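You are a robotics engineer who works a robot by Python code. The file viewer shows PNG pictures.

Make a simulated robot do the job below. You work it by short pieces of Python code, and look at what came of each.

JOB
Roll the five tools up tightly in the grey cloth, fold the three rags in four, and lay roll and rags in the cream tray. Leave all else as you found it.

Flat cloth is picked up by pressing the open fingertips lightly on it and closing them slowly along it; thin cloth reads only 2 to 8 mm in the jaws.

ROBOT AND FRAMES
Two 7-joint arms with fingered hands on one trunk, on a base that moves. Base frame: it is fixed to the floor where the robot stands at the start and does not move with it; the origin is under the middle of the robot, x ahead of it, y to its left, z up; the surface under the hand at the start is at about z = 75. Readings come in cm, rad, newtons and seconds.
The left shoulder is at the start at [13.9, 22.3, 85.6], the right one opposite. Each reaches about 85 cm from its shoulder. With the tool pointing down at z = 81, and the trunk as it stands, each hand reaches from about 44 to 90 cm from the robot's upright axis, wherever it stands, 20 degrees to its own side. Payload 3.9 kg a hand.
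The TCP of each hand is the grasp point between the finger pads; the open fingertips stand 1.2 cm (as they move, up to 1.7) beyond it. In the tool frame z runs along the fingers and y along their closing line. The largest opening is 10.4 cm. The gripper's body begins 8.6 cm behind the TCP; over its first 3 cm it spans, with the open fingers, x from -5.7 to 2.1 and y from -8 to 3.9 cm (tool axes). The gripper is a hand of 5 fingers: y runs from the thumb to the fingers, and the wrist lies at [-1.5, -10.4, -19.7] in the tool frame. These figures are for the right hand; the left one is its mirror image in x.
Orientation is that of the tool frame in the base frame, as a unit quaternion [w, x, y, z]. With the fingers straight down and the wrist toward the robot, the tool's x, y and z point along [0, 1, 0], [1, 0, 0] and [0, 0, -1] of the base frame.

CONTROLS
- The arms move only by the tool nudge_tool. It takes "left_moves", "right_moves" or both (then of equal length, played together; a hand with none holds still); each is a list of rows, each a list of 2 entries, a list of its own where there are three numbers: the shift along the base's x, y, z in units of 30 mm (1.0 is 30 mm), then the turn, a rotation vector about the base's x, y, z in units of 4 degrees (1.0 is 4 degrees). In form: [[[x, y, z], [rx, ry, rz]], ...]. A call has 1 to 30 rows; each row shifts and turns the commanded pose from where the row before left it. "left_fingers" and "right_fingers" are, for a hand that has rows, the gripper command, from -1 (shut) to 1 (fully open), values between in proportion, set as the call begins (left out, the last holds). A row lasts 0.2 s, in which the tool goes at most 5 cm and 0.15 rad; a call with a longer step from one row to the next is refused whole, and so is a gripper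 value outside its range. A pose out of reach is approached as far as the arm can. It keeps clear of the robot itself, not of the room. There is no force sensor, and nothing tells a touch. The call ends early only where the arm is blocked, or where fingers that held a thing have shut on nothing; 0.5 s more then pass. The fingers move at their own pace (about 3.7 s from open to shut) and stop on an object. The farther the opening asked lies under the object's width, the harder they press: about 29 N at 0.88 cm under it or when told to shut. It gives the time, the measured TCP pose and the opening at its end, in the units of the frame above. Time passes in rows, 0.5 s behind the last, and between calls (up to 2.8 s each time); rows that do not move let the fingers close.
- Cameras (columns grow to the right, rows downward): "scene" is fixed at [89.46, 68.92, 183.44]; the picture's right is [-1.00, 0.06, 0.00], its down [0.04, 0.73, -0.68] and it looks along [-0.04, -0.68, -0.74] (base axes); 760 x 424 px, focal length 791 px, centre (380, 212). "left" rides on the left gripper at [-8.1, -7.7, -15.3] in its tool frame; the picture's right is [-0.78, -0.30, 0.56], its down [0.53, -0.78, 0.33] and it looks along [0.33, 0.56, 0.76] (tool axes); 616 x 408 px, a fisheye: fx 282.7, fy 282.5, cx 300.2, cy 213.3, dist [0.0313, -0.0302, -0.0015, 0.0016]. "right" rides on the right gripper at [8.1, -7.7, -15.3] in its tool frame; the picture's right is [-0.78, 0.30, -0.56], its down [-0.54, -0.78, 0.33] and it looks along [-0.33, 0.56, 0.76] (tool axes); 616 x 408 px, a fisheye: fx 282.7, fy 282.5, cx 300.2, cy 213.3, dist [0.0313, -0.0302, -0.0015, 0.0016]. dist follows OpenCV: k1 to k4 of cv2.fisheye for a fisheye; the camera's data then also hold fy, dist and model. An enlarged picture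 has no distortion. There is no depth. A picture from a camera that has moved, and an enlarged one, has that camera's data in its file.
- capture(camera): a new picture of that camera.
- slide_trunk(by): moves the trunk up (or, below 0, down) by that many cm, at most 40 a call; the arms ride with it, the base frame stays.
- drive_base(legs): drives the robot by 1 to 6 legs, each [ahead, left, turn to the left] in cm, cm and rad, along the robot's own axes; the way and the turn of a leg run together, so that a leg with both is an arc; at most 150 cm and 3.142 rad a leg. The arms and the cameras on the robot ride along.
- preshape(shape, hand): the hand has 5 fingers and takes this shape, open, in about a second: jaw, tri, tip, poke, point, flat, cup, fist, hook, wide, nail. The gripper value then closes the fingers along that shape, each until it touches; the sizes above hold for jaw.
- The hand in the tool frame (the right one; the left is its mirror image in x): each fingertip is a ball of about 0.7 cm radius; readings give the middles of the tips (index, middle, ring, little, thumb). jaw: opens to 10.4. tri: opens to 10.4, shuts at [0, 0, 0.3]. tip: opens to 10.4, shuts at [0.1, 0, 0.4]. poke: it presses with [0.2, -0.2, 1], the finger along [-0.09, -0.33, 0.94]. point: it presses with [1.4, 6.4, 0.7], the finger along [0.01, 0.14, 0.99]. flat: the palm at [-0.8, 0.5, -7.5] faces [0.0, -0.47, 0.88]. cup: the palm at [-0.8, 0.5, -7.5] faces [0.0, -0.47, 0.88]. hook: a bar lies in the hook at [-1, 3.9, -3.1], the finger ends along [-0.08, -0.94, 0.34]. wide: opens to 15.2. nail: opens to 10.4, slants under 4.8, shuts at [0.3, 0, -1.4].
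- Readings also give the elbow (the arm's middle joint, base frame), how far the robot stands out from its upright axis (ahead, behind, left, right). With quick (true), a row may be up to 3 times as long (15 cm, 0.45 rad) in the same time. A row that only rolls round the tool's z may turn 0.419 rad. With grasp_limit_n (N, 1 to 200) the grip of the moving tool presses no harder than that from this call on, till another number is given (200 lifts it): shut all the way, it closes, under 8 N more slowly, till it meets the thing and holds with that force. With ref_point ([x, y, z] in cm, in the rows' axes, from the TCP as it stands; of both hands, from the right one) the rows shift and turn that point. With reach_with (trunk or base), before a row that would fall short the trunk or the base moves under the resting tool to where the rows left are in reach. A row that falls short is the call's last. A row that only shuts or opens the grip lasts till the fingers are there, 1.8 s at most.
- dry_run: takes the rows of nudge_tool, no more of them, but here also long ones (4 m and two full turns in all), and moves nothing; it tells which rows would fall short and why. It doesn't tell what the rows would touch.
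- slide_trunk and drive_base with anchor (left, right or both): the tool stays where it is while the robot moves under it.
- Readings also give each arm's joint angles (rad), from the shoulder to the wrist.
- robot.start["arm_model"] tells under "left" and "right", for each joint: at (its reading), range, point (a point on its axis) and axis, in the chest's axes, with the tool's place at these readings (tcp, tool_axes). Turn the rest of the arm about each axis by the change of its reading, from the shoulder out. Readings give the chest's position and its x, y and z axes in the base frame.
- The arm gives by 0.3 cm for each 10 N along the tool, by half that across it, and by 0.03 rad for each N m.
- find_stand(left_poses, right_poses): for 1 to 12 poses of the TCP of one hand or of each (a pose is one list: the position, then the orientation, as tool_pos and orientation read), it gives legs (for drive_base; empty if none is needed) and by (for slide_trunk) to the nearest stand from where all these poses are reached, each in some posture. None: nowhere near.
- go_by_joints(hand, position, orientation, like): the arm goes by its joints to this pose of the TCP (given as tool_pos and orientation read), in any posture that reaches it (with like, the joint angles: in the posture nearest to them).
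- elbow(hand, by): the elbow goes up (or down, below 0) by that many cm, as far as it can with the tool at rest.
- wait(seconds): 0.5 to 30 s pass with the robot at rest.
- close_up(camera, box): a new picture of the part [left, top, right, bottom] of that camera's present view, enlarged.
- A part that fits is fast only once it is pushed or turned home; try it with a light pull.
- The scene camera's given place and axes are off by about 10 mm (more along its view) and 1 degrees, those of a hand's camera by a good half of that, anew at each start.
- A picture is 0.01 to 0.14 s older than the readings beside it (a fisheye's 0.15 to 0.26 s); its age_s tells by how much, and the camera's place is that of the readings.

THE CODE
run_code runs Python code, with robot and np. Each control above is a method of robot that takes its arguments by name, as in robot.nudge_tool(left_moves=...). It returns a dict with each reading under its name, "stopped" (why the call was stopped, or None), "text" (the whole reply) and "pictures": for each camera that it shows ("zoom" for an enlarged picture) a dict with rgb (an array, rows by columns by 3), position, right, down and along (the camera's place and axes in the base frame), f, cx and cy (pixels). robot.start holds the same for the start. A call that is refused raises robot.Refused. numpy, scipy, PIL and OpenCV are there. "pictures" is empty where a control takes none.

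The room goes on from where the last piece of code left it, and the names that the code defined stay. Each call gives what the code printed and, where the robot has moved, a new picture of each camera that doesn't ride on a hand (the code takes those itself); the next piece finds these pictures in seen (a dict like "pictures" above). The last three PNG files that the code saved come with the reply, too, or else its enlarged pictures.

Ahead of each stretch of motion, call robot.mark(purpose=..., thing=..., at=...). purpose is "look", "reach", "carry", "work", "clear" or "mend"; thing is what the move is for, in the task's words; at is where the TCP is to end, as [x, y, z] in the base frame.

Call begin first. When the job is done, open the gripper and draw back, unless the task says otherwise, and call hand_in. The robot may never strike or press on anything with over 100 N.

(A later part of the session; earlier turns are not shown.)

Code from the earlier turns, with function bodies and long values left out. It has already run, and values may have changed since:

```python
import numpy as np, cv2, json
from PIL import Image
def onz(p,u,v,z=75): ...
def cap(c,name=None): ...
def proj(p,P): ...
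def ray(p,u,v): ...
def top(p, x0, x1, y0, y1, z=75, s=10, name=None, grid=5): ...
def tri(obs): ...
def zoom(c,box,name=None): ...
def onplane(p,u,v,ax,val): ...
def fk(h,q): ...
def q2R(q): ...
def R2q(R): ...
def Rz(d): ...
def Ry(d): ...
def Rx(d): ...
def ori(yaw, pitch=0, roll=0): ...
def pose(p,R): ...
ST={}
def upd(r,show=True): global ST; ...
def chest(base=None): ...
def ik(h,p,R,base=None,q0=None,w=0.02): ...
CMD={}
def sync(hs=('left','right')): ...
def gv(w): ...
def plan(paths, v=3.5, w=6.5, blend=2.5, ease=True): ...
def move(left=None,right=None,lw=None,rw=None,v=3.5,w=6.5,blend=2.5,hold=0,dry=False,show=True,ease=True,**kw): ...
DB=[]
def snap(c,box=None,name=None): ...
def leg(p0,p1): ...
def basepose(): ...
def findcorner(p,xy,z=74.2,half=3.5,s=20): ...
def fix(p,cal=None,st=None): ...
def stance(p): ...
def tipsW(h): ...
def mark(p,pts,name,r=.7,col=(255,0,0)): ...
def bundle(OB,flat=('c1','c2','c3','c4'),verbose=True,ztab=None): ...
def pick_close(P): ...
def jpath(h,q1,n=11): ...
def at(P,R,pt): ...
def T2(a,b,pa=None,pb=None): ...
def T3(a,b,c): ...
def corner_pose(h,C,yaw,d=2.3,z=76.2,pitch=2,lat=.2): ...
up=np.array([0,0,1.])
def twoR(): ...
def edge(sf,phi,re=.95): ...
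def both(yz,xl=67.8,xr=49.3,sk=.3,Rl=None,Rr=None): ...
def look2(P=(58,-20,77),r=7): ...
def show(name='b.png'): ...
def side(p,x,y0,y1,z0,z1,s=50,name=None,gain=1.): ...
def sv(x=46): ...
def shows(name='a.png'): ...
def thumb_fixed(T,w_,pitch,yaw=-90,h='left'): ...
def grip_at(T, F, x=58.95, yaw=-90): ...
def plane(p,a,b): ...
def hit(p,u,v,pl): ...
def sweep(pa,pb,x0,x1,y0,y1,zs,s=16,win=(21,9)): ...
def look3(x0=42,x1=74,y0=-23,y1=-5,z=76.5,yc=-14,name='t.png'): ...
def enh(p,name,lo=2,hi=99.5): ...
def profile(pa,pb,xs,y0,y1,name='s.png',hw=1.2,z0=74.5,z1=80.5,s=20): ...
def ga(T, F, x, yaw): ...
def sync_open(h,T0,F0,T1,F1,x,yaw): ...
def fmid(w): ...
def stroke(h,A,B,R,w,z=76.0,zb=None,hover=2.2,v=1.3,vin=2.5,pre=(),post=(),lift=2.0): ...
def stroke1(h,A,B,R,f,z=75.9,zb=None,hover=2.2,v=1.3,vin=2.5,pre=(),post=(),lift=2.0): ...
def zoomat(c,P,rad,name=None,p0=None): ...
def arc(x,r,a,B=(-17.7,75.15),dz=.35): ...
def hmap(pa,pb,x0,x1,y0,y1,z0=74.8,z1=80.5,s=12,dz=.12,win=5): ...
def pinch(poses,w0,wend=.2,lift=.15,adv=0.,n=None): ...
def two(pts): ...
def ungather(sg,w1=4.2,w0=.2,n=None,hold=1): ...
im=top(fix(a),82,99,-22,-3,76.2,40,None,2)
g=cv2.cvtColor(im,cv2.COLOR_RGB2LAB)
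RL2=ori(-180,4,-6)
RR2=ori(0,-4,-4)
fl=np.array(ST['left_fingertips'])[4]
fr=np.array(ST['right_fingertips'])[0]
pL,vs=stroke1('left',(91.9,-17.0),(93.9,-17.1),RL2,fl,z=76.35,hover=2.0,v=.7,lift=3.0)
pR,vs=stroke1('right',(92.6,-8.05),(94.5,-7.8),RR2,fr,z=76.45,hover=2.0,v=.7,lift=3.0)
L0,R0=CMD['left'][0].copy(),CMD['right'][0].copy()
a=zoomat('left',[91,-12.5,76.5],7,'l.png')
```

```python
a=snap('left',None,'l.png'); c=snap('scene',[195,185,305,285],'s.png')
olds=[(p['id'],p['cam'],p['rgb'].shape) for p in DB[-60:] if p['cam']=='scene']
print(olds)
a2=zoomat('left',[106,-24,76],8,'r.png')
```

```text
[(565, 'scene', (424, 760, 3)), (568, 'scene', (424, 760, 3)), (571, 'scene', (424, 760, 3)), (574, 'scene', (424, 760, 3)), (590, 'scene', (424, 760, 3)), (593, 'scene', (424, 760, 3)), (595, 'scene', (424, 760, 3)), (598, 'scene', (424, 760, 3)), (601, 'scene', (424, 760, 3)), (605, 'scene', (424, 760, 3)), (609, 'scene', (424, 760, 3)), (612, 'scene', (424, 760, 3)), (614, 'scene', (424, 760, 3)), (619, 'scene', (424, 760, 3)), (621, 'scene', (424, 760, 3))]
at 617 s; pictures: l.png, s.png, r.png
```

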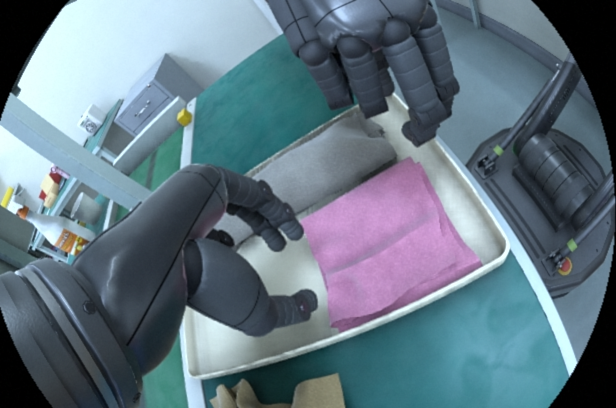

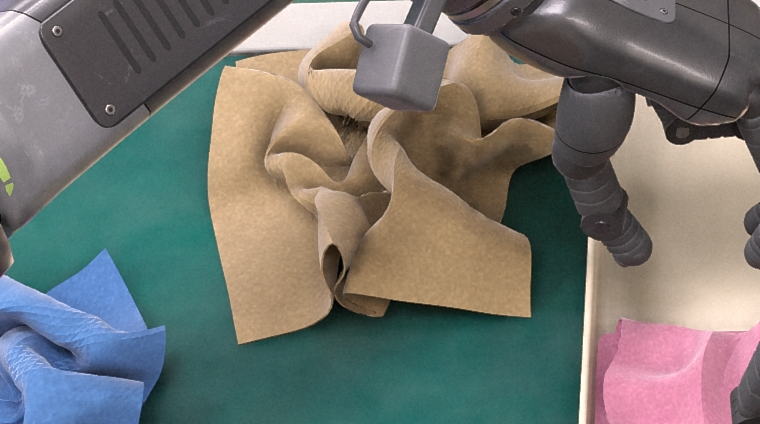

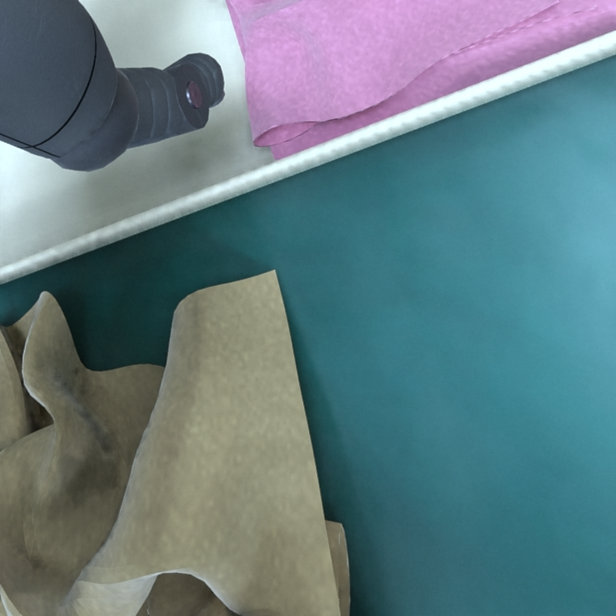

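```python
print(tri([(fix(a2),275,270),(fix(c),530,317)]), onz(fix(c),239,344,75.15))
PR,RR=corner_pose('right',(99.6,-20.4),-40,d=3.1,z=76.0,pitch=3,lat=0)
PL,RL=corner_pose('left',(111.9,-19.5),-112,d=3.5,z=76.0,pitch=0,lat=0)
print(PR,PL)
robot.mark(purpose='reach',thing='tan rag: its two near corners',at=PR.tolist())
pathL=[([106,-19.5,84.5],ori(-135)),(PL+[3.5,0.5,6],RL)]
pathR=[([94,-14,84],ori(-25,3)),(PR+[-.5,.5,4.5],RR)]
move(left=pathL,right=pathR,v=3,dry=True)
move(left=pathL,right=pathR,v=3,lw=4.2,rw=3.6)
a=zoomat('left',[106,-24,76],8,'l.png'); b=zoomat('right',[104,-23,76],7,'r.png'); c=snap('scene',[195,185,305,285],'s.png')
```

```text
(array([ 99.54, -20.7 ,  74.6 ]), [0.09, 0.09]) [111.5  -19.48  75.15]
[101.97 -22.39  76.  ] [110.59 -22.75  76.  ]
dry 12 every row is in reach
left fingertips at the last pose, as now bent (base frame): [[112.2, -24.1, 81.7], [113.9, -24.8, 81.7], [116.5, -22.4, 87.6], [117.7, -22.8, 88.3], [114.9, -19.7, 81.8]]
right fingertips at the last pose, as now bent (base frame): [[104.0, -22.8, 80.2], [102.8, -24.2, 80.2], [99.1, -23.1, 86.0], [98.3, -24.0, 86.6], [99.5, -20.2, 80.0]]
t 620.1 left [114.03, -22.19, 82.07] err [-0.06  0.06  0.07] [0.1 0.1 0.1] w 4.11 q [ 1.3  1.2 -1.4  1.7  1.3 -0.8  0.2] el [131.9, 14.1, 107.0]
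t 620.1 right [101.48, -21.86, 80.44] err [ 0.01  0.03 -0.06] [-0.1  0.2  0.2] w 3.69 q [ 1.5 -0.1 -1.7  1.1  1.1 -0.7  0.5] el [64.4, -3.6, 106.2]
at 620 s; pictures: scene, l.png, r.png, s.png
```

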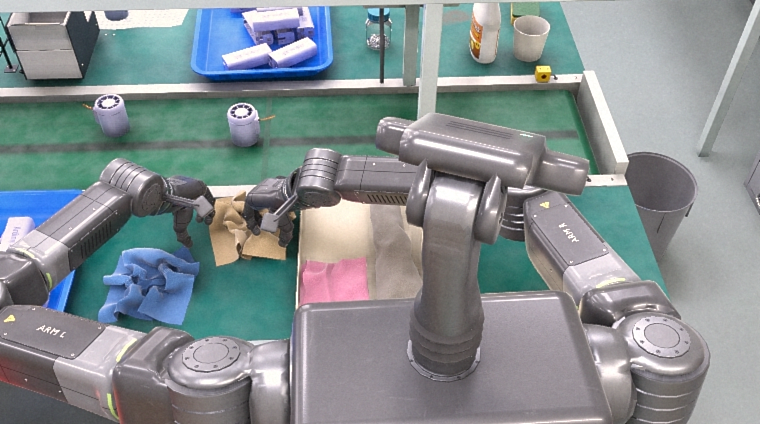

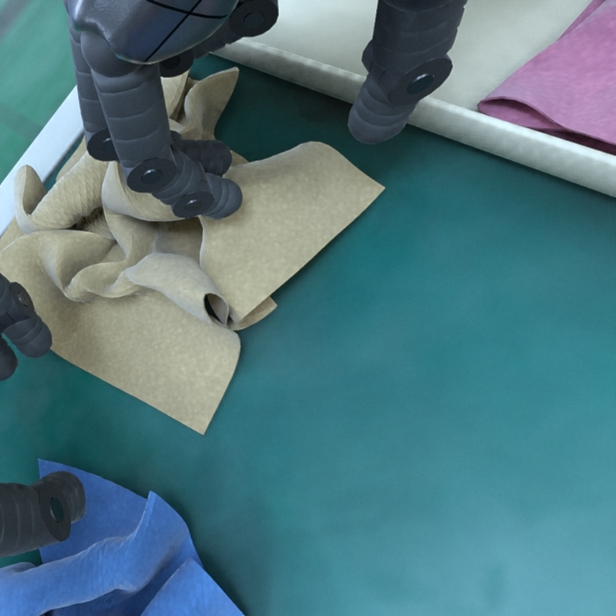

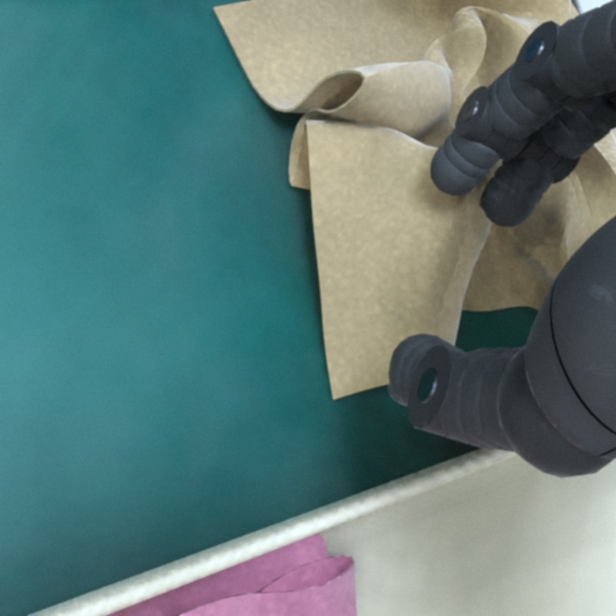

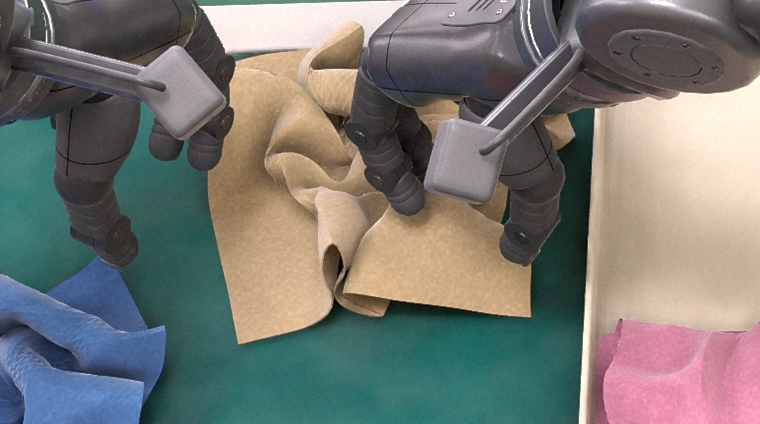

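```python
A,B,C=fix(a),fix(b),fix(c)
print('R corner',tri([(A,384,187),(B,333,399),(C,530,317)]))
print('L corner',tri([(A,203,434),(B,213,7),(C,239,344)]))
print('flap fold',tri([(A,236,322),(B,307,120),(C,345,293)]))
print('under fold',tri([(A,277,306),(B,291,186),(C,385,317)]))
print(onz(A,384,187,75.15),onz(B,333,399,75.15),onz(A,203,434,75.15),onz(B,213,7,75.15))
print('edge bend',tri([(A,318,141),(C,527,238)]))
i1=top(A,96,116,-32,-16,75.5,28,None,2); i2=top(B,96,116,-32,-16,75.5,28,None,2)
Image.fromarray(np.hstack([i1,i2])).save('l.png')
```

```text
R corner (array([ 99.47, -20.56,  74.91]), [0.04, 0.15, 0.18])
L corner (array([111.55, -20.01,  74.62]), [0.1, 0.12, 0.1])
flap fold (array([107.11, -21.32,  76.04]), [0.06, 0.13, 0.1])
under fold (array([105.55, -20.95,  74.81]), [0.07, 0.15, 0.12])
[ 99.53 -20.47  75.15] [ 99.39 -20.57  75.15] [111.4  -19.77  75.15] [111.3  -19.87  75.15]
edge bend (array([ 99.59, -22.94,  76.98]), [0.0, 0.0])
at 620 s; pictures: l.png
```

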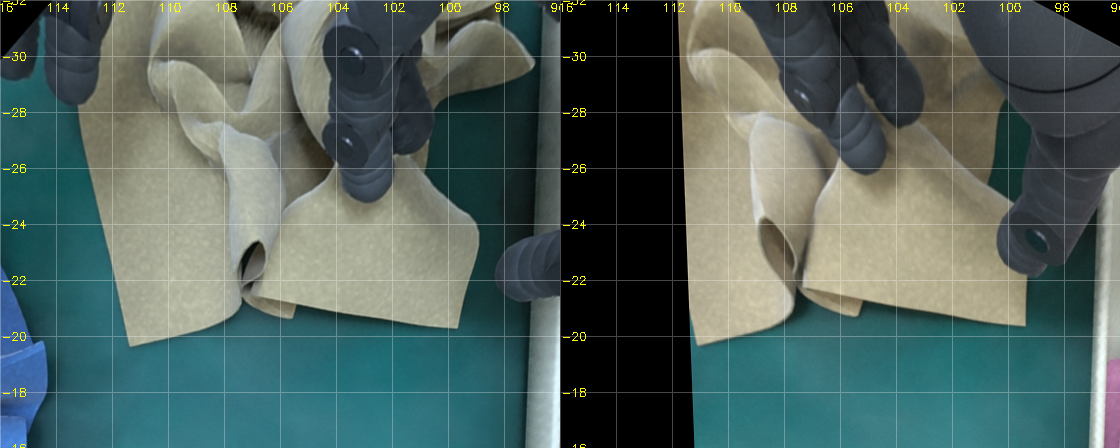

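```python
RR=ori(-35,3); 
PR=np.array([100.1,-21.15,0])+2.3*(Rz(-35)@[1,0,0]); PR[2]=76.05
move(right=[(PR+2.5*up,RR),(PR+.9*up,RR)],v=[1.5,1],rw=3.2)
b=zoomat('right',[102,-22,76],5,'r.png'); a=zoomat('left',[103,-22,76],5,'l.png')
print(tipsW('right')[[0,1,4]])
```

```text
t 621.2 right [101.97, -22.49, 76.85] err [-0.01 -0.02 -0.1 ] [-0.  -0.1 -0.3] w 3.2 q [ 1.3 -0.2 -1.6  0.9  1.1 -0.7  0.2] el [65.6, -2.21, 102.0]
[[104.38 -23.14  76.58]
 [103.3  -24.55  76.64]
 [100.05 -21.14  76.42]]
at 621 s; pictures: scene, r.png, l.png
```

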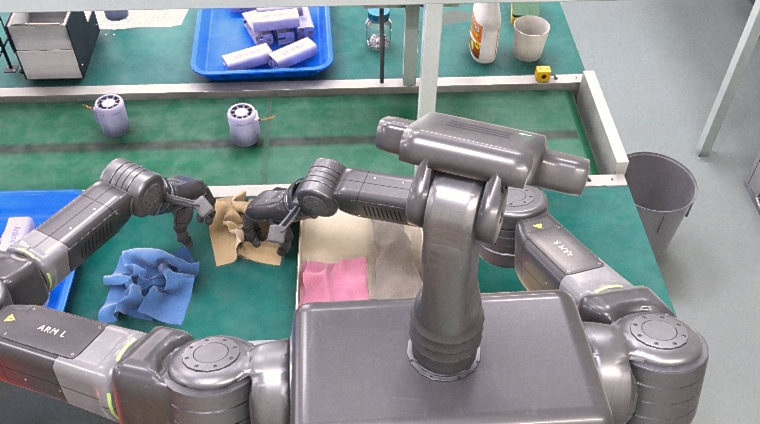

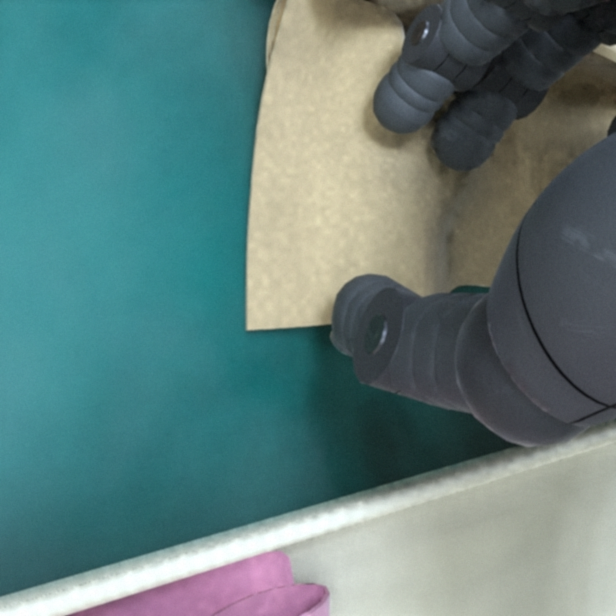

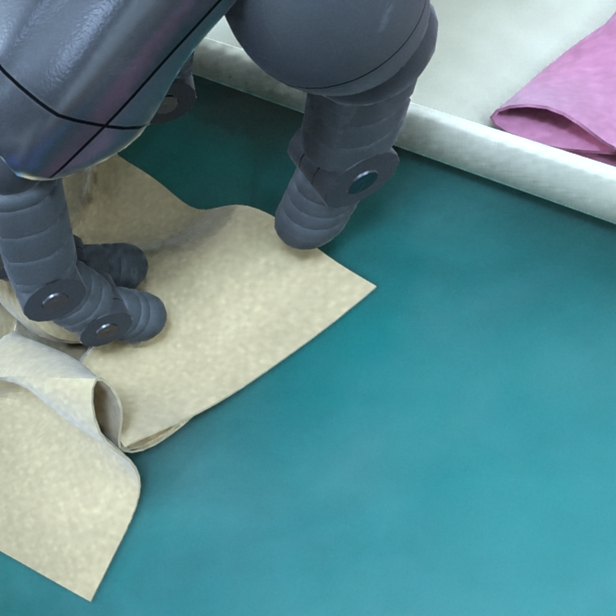

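```python
Cc=onz(fix(b),247,330,75.15); print(Cc,onz(fix(a),376,288,75.15),onz(fix(b),250,200,75.2),onz(fix(b),330,325,75.2))
RR=ori(-42,1)
PR=np.array([Cc[0]+.75,Cc[1]-.7,0])+2.65*(Rz(-42)@[1,0,0]); PR[2]=76.0
print(PR)
move(right=[(PR+1.1*up,RR),(PR+1.0*up,RR),(PR,RR)],v=[.8,.1,.6],rw=3.9,blend=0)
b=zoomat('right',[102,-21,76],5,'r.png'); print(tipsW('right')[[0,1,4]])
```

```text
[100.35 -19.19  75.15] [100.59 -19.22  75.15] [102.84 -19.74  75.2 ] [100.13 -21.01  75.2 ]
[103.07 -21.66  76.  ]
t 622.6 right [103.13, -21.66, 76.23] err [0.06 0.   0.23] [-0.1  0.   0. ] w 3.88 q [ 1.3 -0.2 -1.6  0.9  1.  -0.8  0.5] el [67.6, -1.6, 102.0]
[[105.65 -22.7   75.92]
 [104.41 -24.05  75.94]
 [101.08 -19.82  75.86]]
at 623 s; pictures: scene, r.png
```

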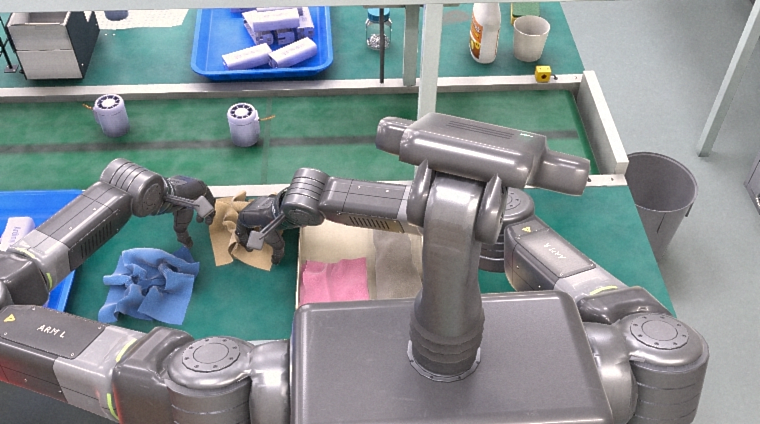

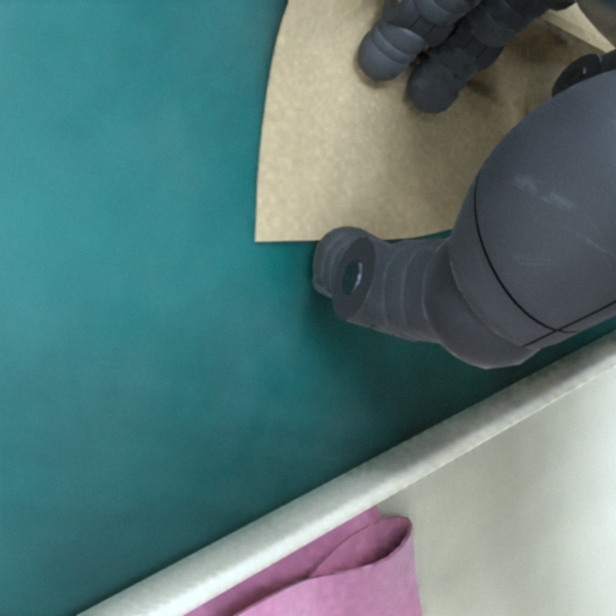

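```python
Cc=onz(fix(b),255,241,75.15); print(Cc,onz(fix(b),265,100,75.2),onz(fix(b),440,232,75.2))
a=zoomat('left',[105,-21,76],7,'l.png'); Image.fromarray(top(fix(a),96,116,-30,-14,75.3,30,None,2)).save('s.png')
```

```text
[102.17 -18.23  75.15] [105.24 -19.46  75.2 ] [100.93 -23.37  75.2 ]
at 623 s; pictures: l.png, s.png
```

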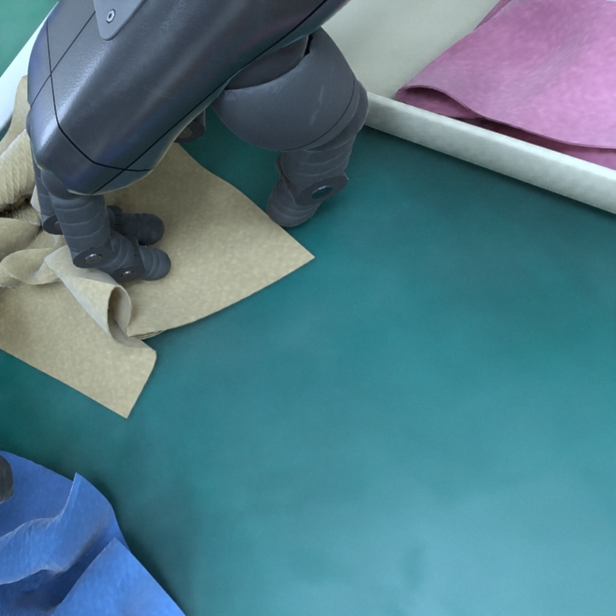

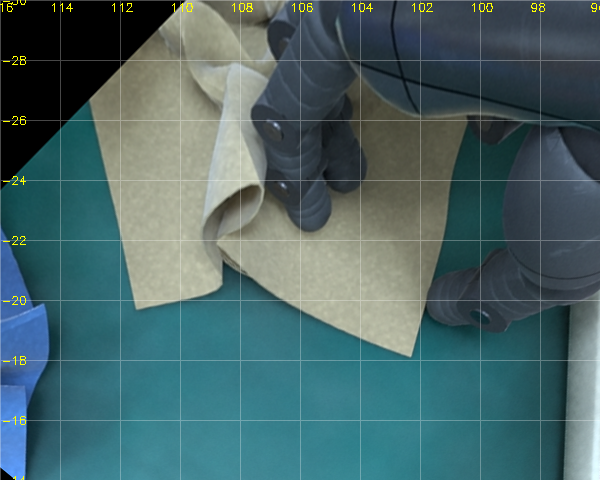

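```python
RR=ori(-52,1)
PR=np.array([102.62,-19.05,0])+2.65*(Rz(-52)@[1,0,0]); PR[2]=76.0
robot.mark(purpose='mend',thing='tan rag: set the thumb on the right corner',at=PR.tolist())
path=[(CMD['right'][0]+2.0*up,None),(PR+2.0*up,RR)]
move(right=path,v=1.2,dry=True)
move(right=path,v=1.2,blend=.4)
b=zoomat('right',[104,-21,76],5,'r.png'); print(tipsW('right')[[0,1,4]])
a=zoomat('left',[105,-21,76],7,'l.png'); Image.fromarray(top(fix(a),96,116,-30,-14,75.2,30,None,2)).save('s.png')
```

```text
dry 5 every row is in reach
right fingertips at the last pose, as now bent (base frame): [[106.6, -22.6, 77.6], [105.2, -23.7, 77.6], [101.8, -22.0, 83.4], [100.9, -22.6, 84.1], [102.5, -18.9, 77.6]]
t 624.0 right [104.27, -21.17, 77.87] err [ 0.02 -0.03 -0.13] [0.1 0.1 0. ] w 3.87 q [ 1.3 -0.3 -1.6  0.9  0.9 -0.9  0.7] el [68.9, -1.5, 102.8]
[[106.62 -22.82  77.48]
 [105.12 -23.75  77.57]
 [102.57 -19.    77.51]]
at 624 s; pictures: scene, r.png, l.png, s.png
```

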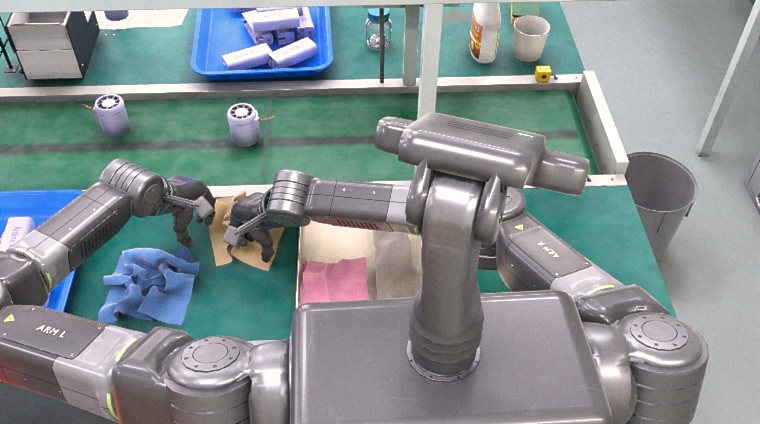

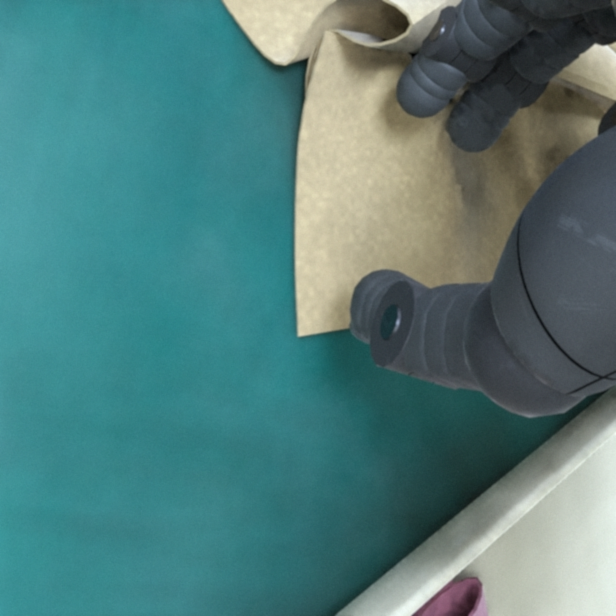

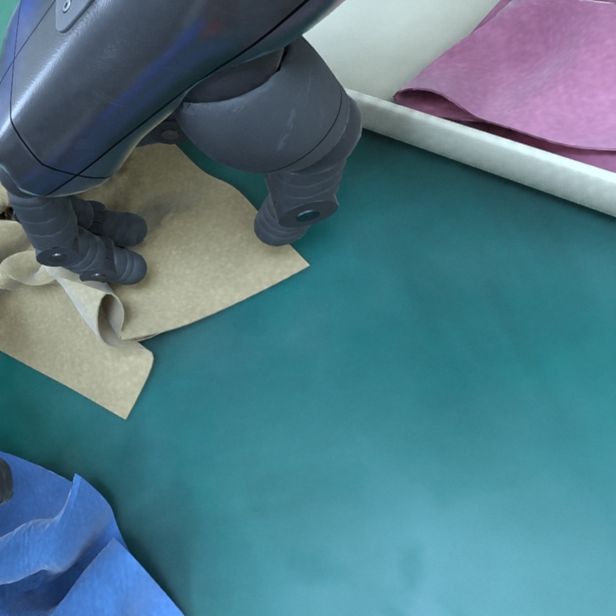

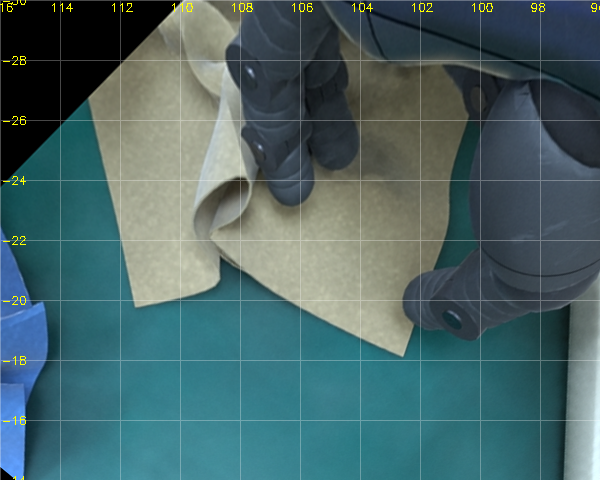

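```python
PR+=[.25,-.1,0]
robot.mark(purpose='reach',thing='tan rag: right corner',at=PR.tolist())
move(right=[(PR+1.2*up,RR),(PR,RR)],v=.8,blend=0)
print(tipsW('right')[[0,1,4]])
pinch({'right':0},3.9,adv=0)
move(right=[(PR+[0,0,1.6],RR),(PR+[-3.5,1.5,3.6],ori(-42,4))],v=[1,1.8],blend=.5)
f=np.array(ST['right_fingertips']); print((f[:2,1]-f[4,1]).round(2))
b=zoomat('right',[102,-21,78],6,'r.png')
a=zoomat('left',[106,-21,76],8,'l.png'); Image.fromarray(top(fix(a),96,116,-30,-14,75.2,30,None,2)).save('s.png')
```

```text
t 625.1 right [104.57, -21.19, 76.27] err [0.07 0.05 0.27] [ 0.  -0.   0.1] w 3.89 q [ 1.3 -0.3 -1.6  0.9  0.8 -0.9  0.7] el [69.6, -0.7, 101.5]
[[106.9  -22.65  75.91]
 [105.42 -23.77  75.97]
 [102.87 -19.02  75.9 ]]
right [104.51, -21.25, 76.21] w 0.02 gaps [1.48 1.13] None
t 630.4 right [101.05, -19.64, 79.53] err [ 0.05  0.1  -0.07] [-0.1  0.1 -0.1] w 0.0 q [ 1.3 -0.1 -1.6  1.2  0.9 -0.9  0.6] el [62.6, -2.9, 102.0]
[1.4  1.19]
at 631 s; pictures: scene, r.png, l.png, s.png
```

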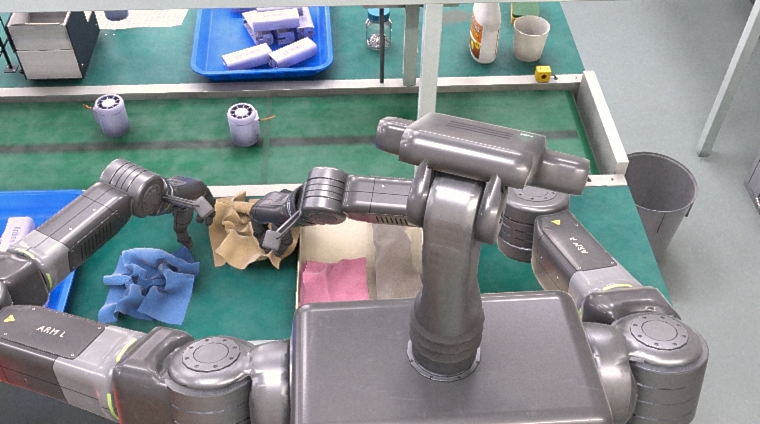

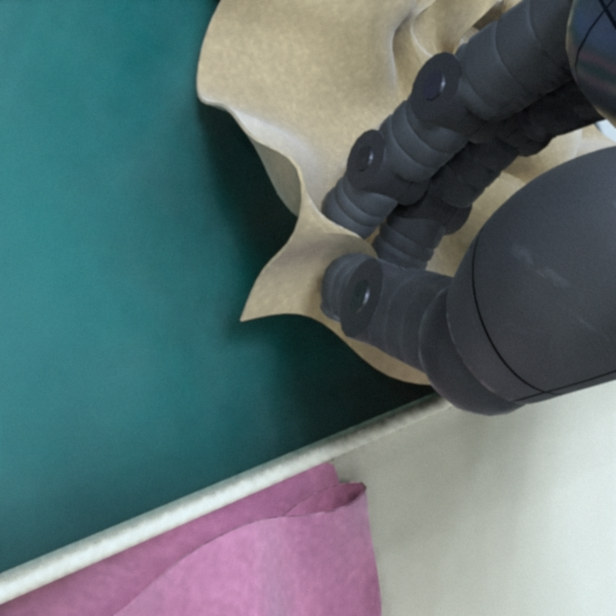

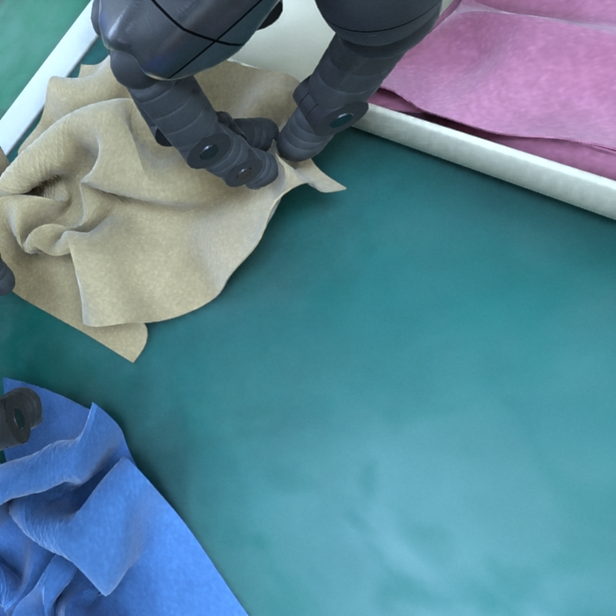

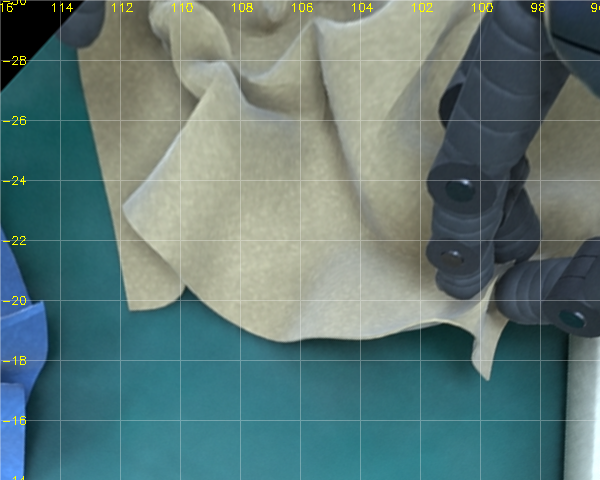

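```python
robot.mark(purpose='work',thing='tan rag: draw the near edge out',at=[97,-18.5,85])
move(right=[([97,-18.5,85],ori(-42,4))],v=1.8)
a=zoomat('left',[106,-22,76],9,'l.png'); Image.fromarray(top(fix(a),96,116,-32,-14,75.2,30,None,2)).save('s.png')
b=snap('right',None,'r.png')
```

```text
t 632.0 right [96.99, -18.48, 84.89] err [-0.01  0.02 -0.11] [-0.   0.   0.1] w 0.0 q [ 1.4  0.1 -1.5  1.5  0.9 -1.   0.7] el [57.7, -3.9, 104.8]
at 632 s; pictures: scene, l.png, s.png, r.png
```

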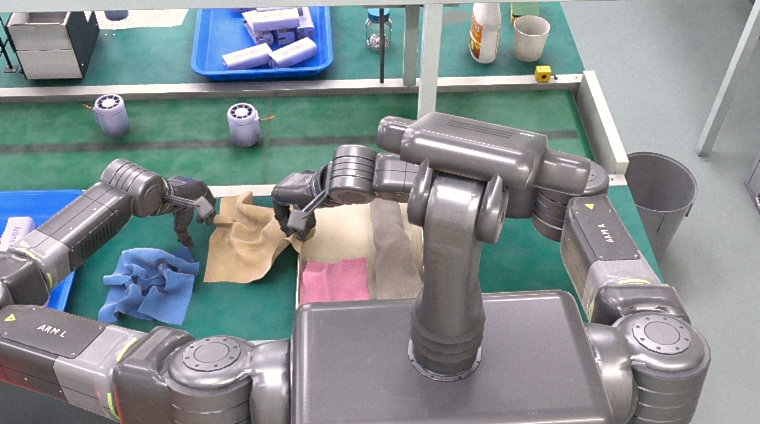

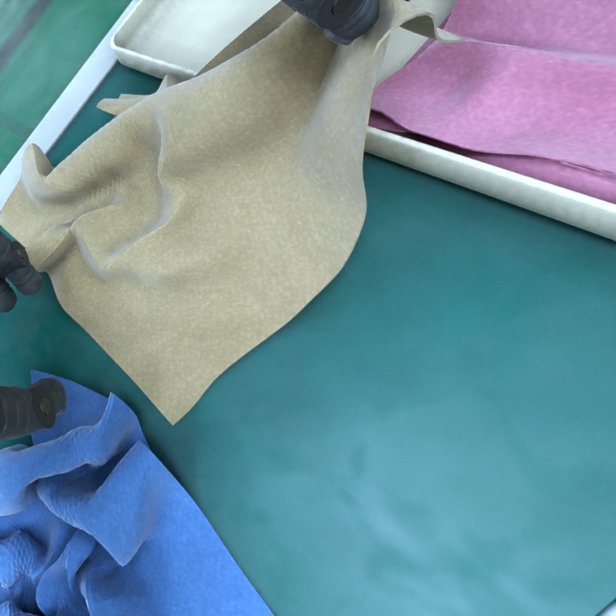

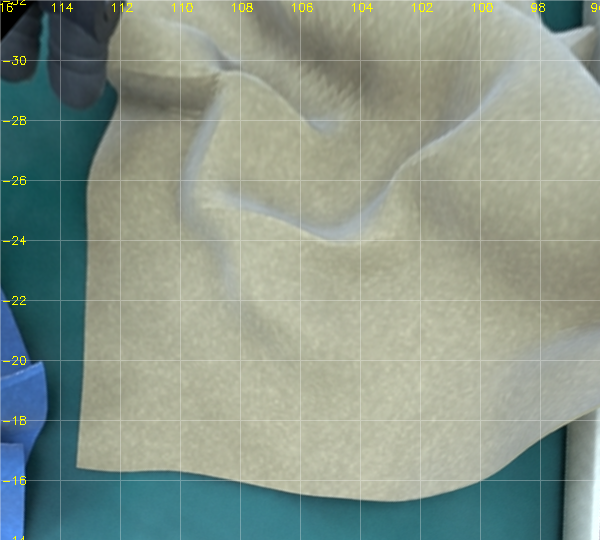

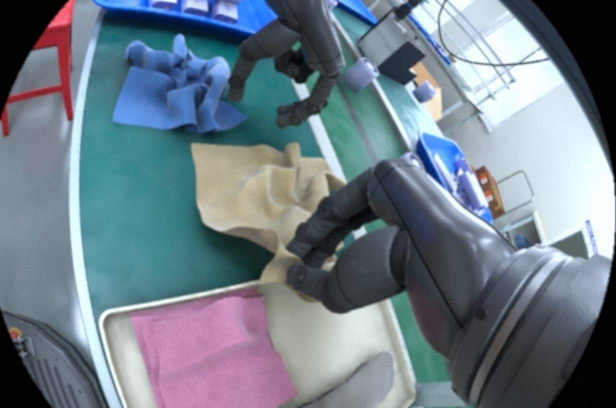

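```python
Cc=onz(fix(a),173,425,75.15); print(Cc,onz(fix(b),191,143,75.15))
RL=ori(-126,0)
PL=np.array([Cc[0]-.75,Cc[1]-.7,0])+2.8*(Rz(-126)@[1,0,0]); PL[2]=75.95
robot.mark(purpose='reach',thing='tan rag: left corner',at=PL.tolist())
move(left=[(PL+3.0*up,RL),(PL+1.1*up,RL)],v=[2.2,1.2],blend=.8)
a=zoomat('left',[111.5,-18.5,75.5],4,'l.png'); print(tipsW('left')[[0,1,4]])
```

```text
[113.44 -16.42  75.15] [113.4  -16.35  75.15]
t 633.5 left [110.94, -19.3, 77.07] err [-0.11  0.09  0.02] [-0.2 -0.3 -0.1] w 4.11 q [ 1.2  1.1 -1.4  1.7  1.4 -0.7 -0.1] el [131.6, 14.2, 105.4]
[[108.55 -21.05  76.68]
 [110.11 -22.02  76.55]
 [112.66 -17.    76.79]]
at 634 s; pictures: scene, l.png
```

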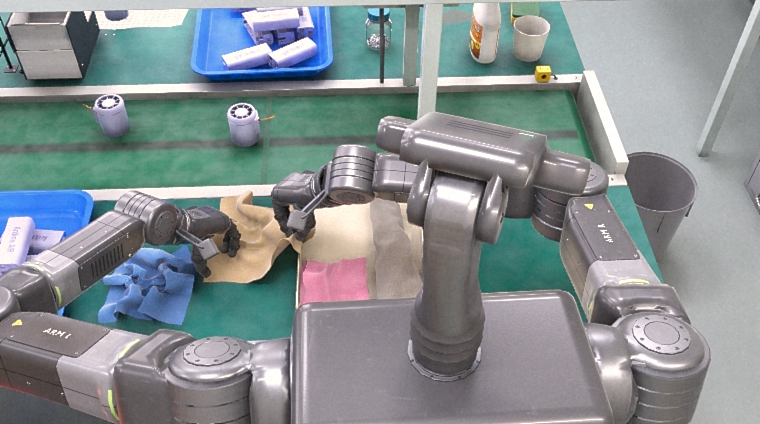

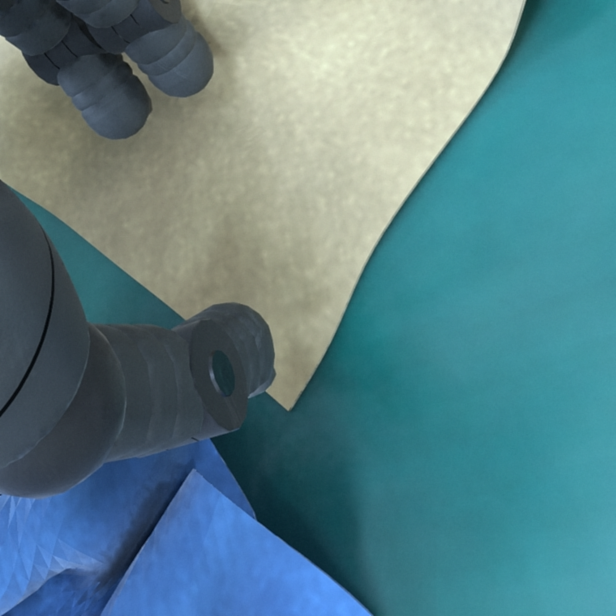

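```python
print(onz(fix(a),290,410,75.15))
PL+=[0,-.1,0]
move(left=[(PL,RL)],v=.8)
print(tipsW('left')[[0,1,4]])
pinch({'left':0},4.15,adv=0)
robot.mark(purpose='carry',thing='tan rag: lift it by two corners',at=[113,-18,85])
move(left=[(PL+[0,0,1.8],RL),([113,-18.5,85],ori(-130,4))],v=[1,2.2],blend=.5)
f=np.array(ST['left_fingertips']); print((f[:2,1]-f[4,1]).round(2))
a=snap('left',None,'l.png'); b=snap('right',None,'r.png'); c=snap('scene',[170,160,330,300],'s.png')
```

```text
[113.34 -16.25  75.15]
t 634.3 left [110.93, -19.42, 76.23] err [-0.12  0.07  0.28] [-0.4 -0.2 -0.1] w 4.14 q [ 1.2  1.1 -1.4  1.7  1.4 -0.6 -0.1] el [131.4, 14.1, 105.1]
[[108.54 -21.17  75.85]
 [110.1  -22.15  75.72]
 [112.65 -17.12  75.94]]
left [111.0, -19.44, 76.31] w 0.0 gaps [0.98 1.33] None
t 639.9 left [112.88, -18.36, 85.01] err [-0.12  0.14  0.01] [-0.1 -0.1 -0. ] w 0.0 q [ 1.2  1.3 -1.3  1.8  1.6 -0.8 -0.3] el [133.4, 17.4, 108.1]
[0.98 1.33]
at 640 s; pictures: scene, l.png, r.png, s.png
```

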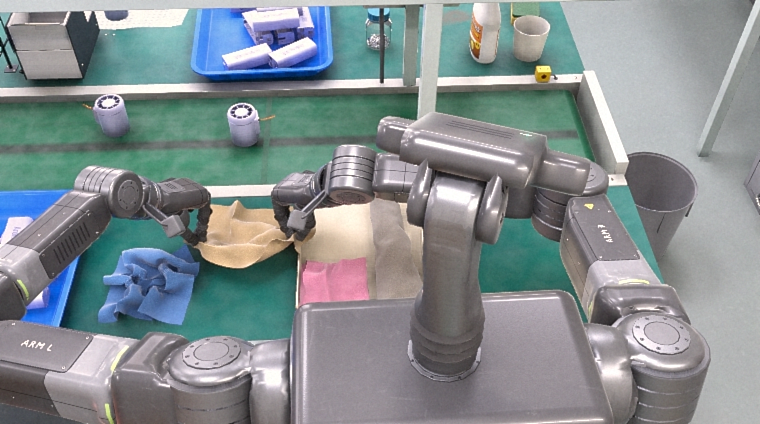

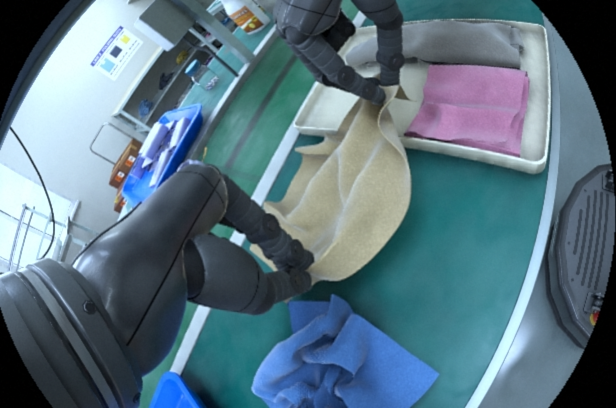

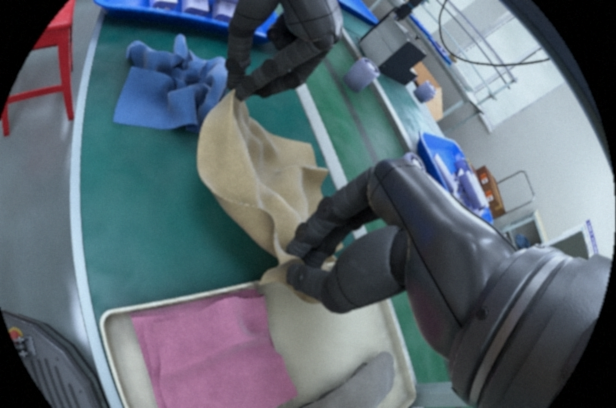

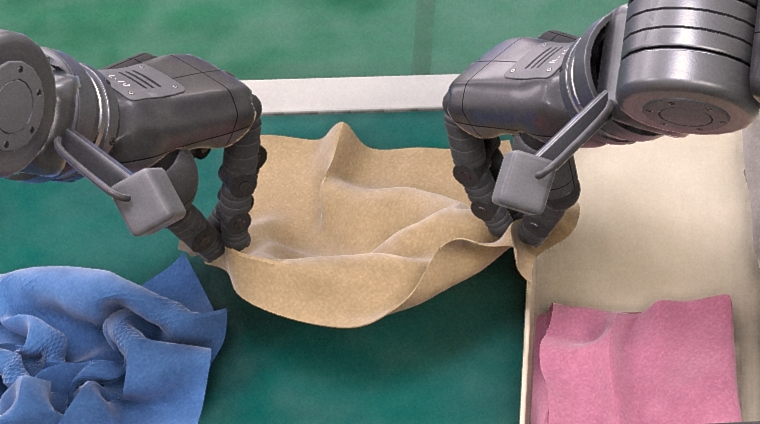

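```python
RLh,RRh=ori(-130,4),ori(-33,4)
def pair(pts,RL=None,RR=None):
    RL=RLh if RL is None else RL; RR=RRh if RR is None else RR
    o={'left':[],'right':[]}
    for m,d,ang in pts:
        e=Rz(ang)@[d/2,0,0]; o['left'].append((np.array(m,float)+e,Rz(ang)@RL)); o['right'].append((np.array(m,float)-e,Rz(ang)@RR))
    return o
P=pair([([106,-17.5,94],18,0),([105,-15,104],18.5,0),([58,-7,104],18.5,0),([54,1.5,101],18.5,0)])
robot.mark(purpose='carry',thing='tan rag: to the free bench for the first fold',at=[63.2,1.5,101])
move(**P,v=[2.5,3,3.5,2.5],blend=4,dry=True)
```

```text
dry 26 every row is in reach
left fingertips at the last pose, as now bent (base frame): [[62.5, 2.2, 100.8], [63.6, 1.0, 100.7], [65.6, 0.6, 107.6], [66.6, 0.0, 108.0], [63.9, 2.4, 100.6]]
right fingertips at the last pose, as now bent (base frame): [[45.5, 2.2, 100.6], [44.4, 1.0, 100.5], [42.7, -0.1, 107.5], [42.0, -1.0, 107.9], [43.8, 2.4, 100.5]]
at 640 s; pictures: scene
```

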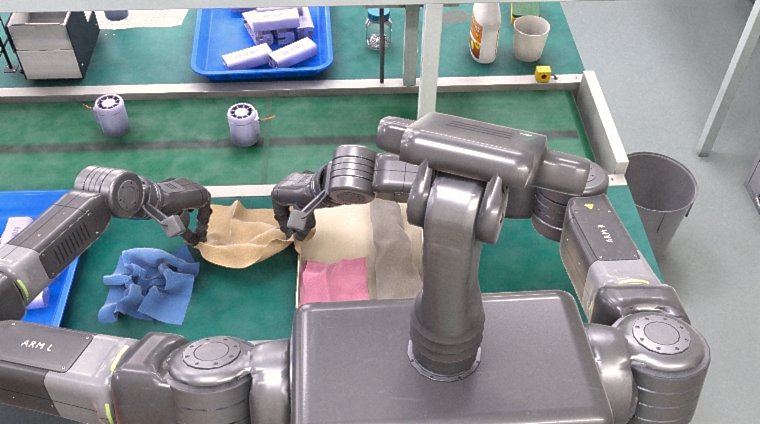

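```python
P=pair([([106,-17.5,94],18,0),([105,-15,104],18.5,0)])
move(**P,v=[2.5,3],blend=4)
a=snap('left',None,'l.png'); b=snap('right',None,'r.png'); c=snap('scene',[150,110,350,320],'s.png')
for h in('left','right'): f=np.array(ST[h+'_fingertips']); print((f[:2,1]-f[4,1]).round(2))
```

```text
t 642.2 left [114.15, -14.88, 104.04] err [-0.1   0.12  0.04] [-0.1 -0.1  0.1] w 0.0 q [ 1.6  1.4 -1.1  1.8  1.8 -1.2 -0.2] el [134.2, 19.2, 112.4]
t 642.2 right [95.77, -14.95, 103.92] err [ 0.02  0.05 -0.08] [0.  0.1 0.1] w 0.0 q [ 1.7  0.1 -1.3  1.6  1.3 -1.2  0.5] el [56.1, -4.7, 114.9]
[1.06 1.26]
[1.22 0.2 ]
at 643 s; pictures: scene, l.png, r.png, s.png
```

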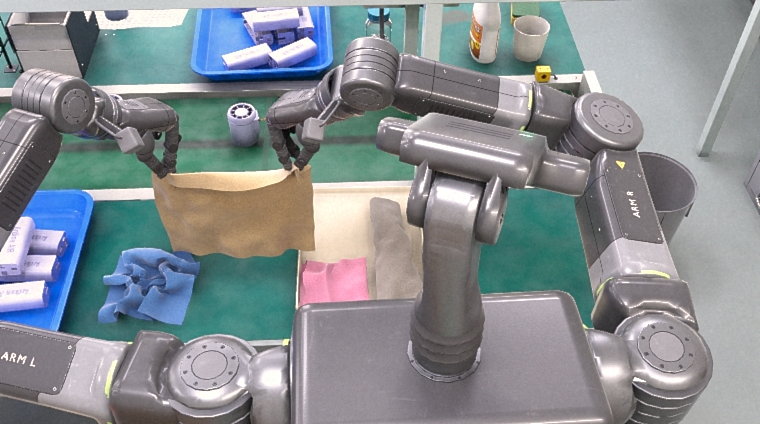

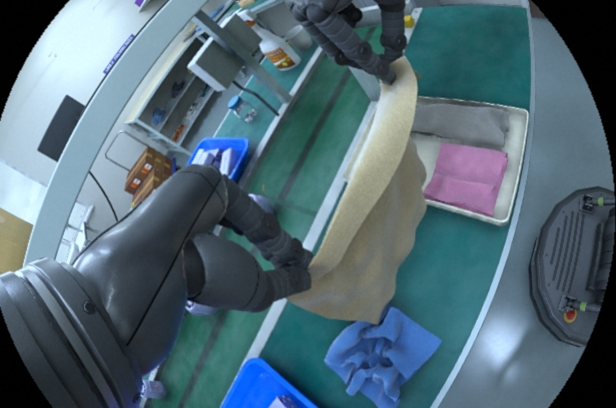

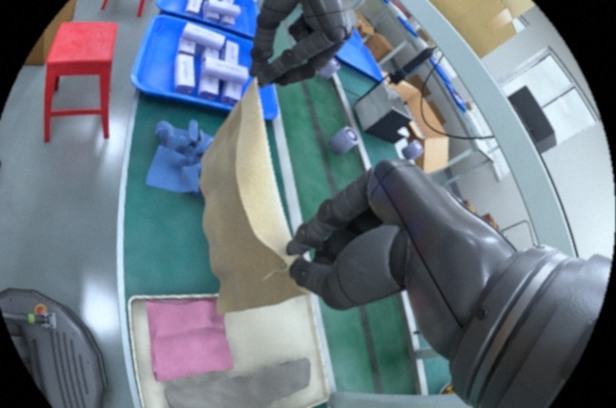

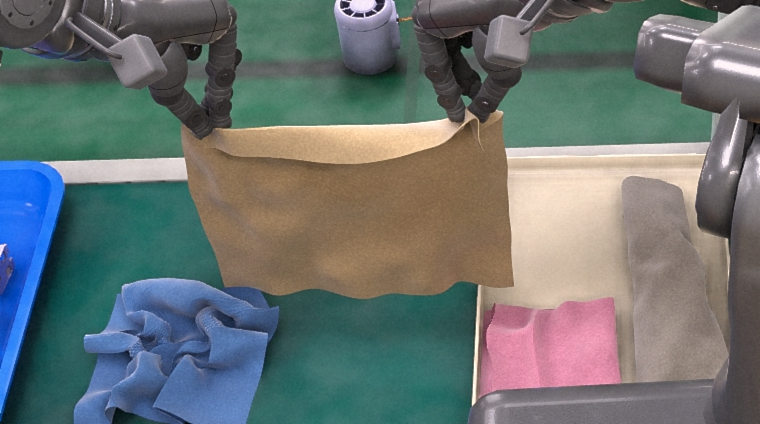

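```python
P=pair([([58,-7,104],18.2,0),([54,1.5,100],18.2,0),([54,1.5,93.5],18.2,0)])
move(**P,v=[3.2,2.2,1.8],blend=3.5)
a=snap('left',None,'l.png'); b=snap('right',None,'r.png')
for h in('left','right'): f=np.array(ST[h+'_fingertips']); print((f[:2,1]-f[4,1]).round(2))
```

```text
t 650.5 left [63.01, 1.52, 93.62] err [-0.09  0.02  0.12] [-0.1 -0.1  0.1] w 0.0 q [ 1.7 -0.1 -1.6  2.1  0.9 -1.4  1.5] el [98.7, -4.6, 114.3]
t 650.5 right [44.95, 1.55, 93.42] err [ 0.05  0.05 -0.08] [0.1 0.  0.1] w 0.0 q [ 1.4  1.9 -1.3  2.2  2.1 -0.9 -0.8] el [26.2, 35.7, 115.0]
[1.06 1.26]
[1.22 0.2 ]
at 651 s; pictures: scene, l.png, r.png
```

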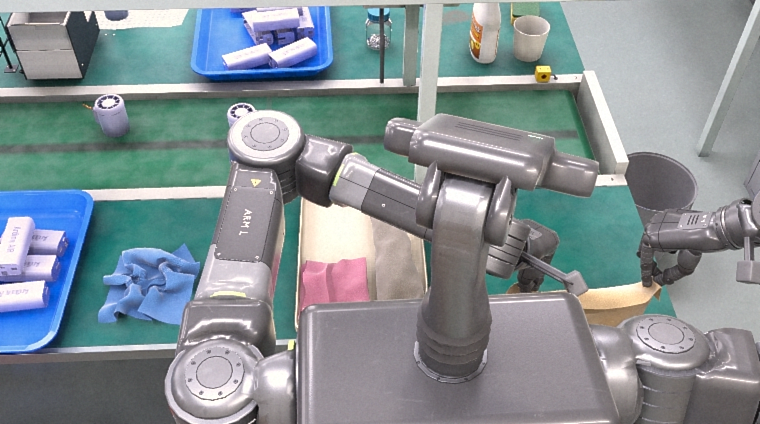

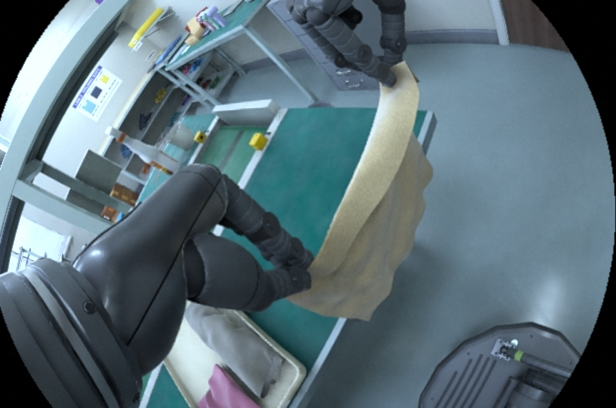

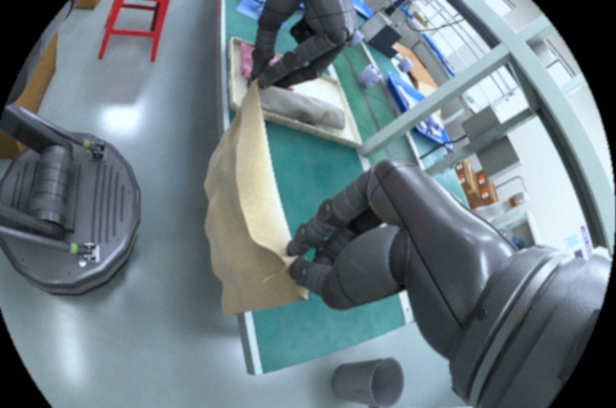

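```python
robot.mark(purpose='work',thing='tan rag: first fold',at=[63.1,-24,83.5])
P=pair([([54,-6,90.5],18.2,0),([54,-16,86],18.2,0),([54,-24,83.8],18.2,0)])
move(**P,v=[2,2.2,2],blend=3)
a=snap('left',None,'l.png'); b=snap('right',None,'r.png')
for h in('left','right'): f=np.array(ST[h+'_fingertips']); print((f[:2,1]-f[4,1]).round(2))
i1=top(fix(a),36,72,-30,0,75.2,18,None,2); i2=top(fix(b),36,72,-30,0,75.2,18,None,2)
Image.fromarray(np.hstack([i1,i2])).save('s.png')
```

```text
t 654.9 left [63.01, -23.92, 83.85] err [-0.09  0.08  0.05] [ 0.  -0.1  0.1] w 0.0 q [ 1.5 -0.  -1.7  1.2  1.  -0.8  0.8] el [99.7, -4.5, 108.2]
t 654.9 right [44.91, -23.94, 83.63] err [ 0.01  0.06 -0.17] [0.2 0.1 0.1] w 0.0 q [ 1.3  1.1 -1.3  1.3  2.  -1.  -1. ] el [30.3, 11.2, 106.7]
[1.06 1.26]
[1.19 0.17]
at 655 s; pictures: scene, l.png, r.png, s.png
```

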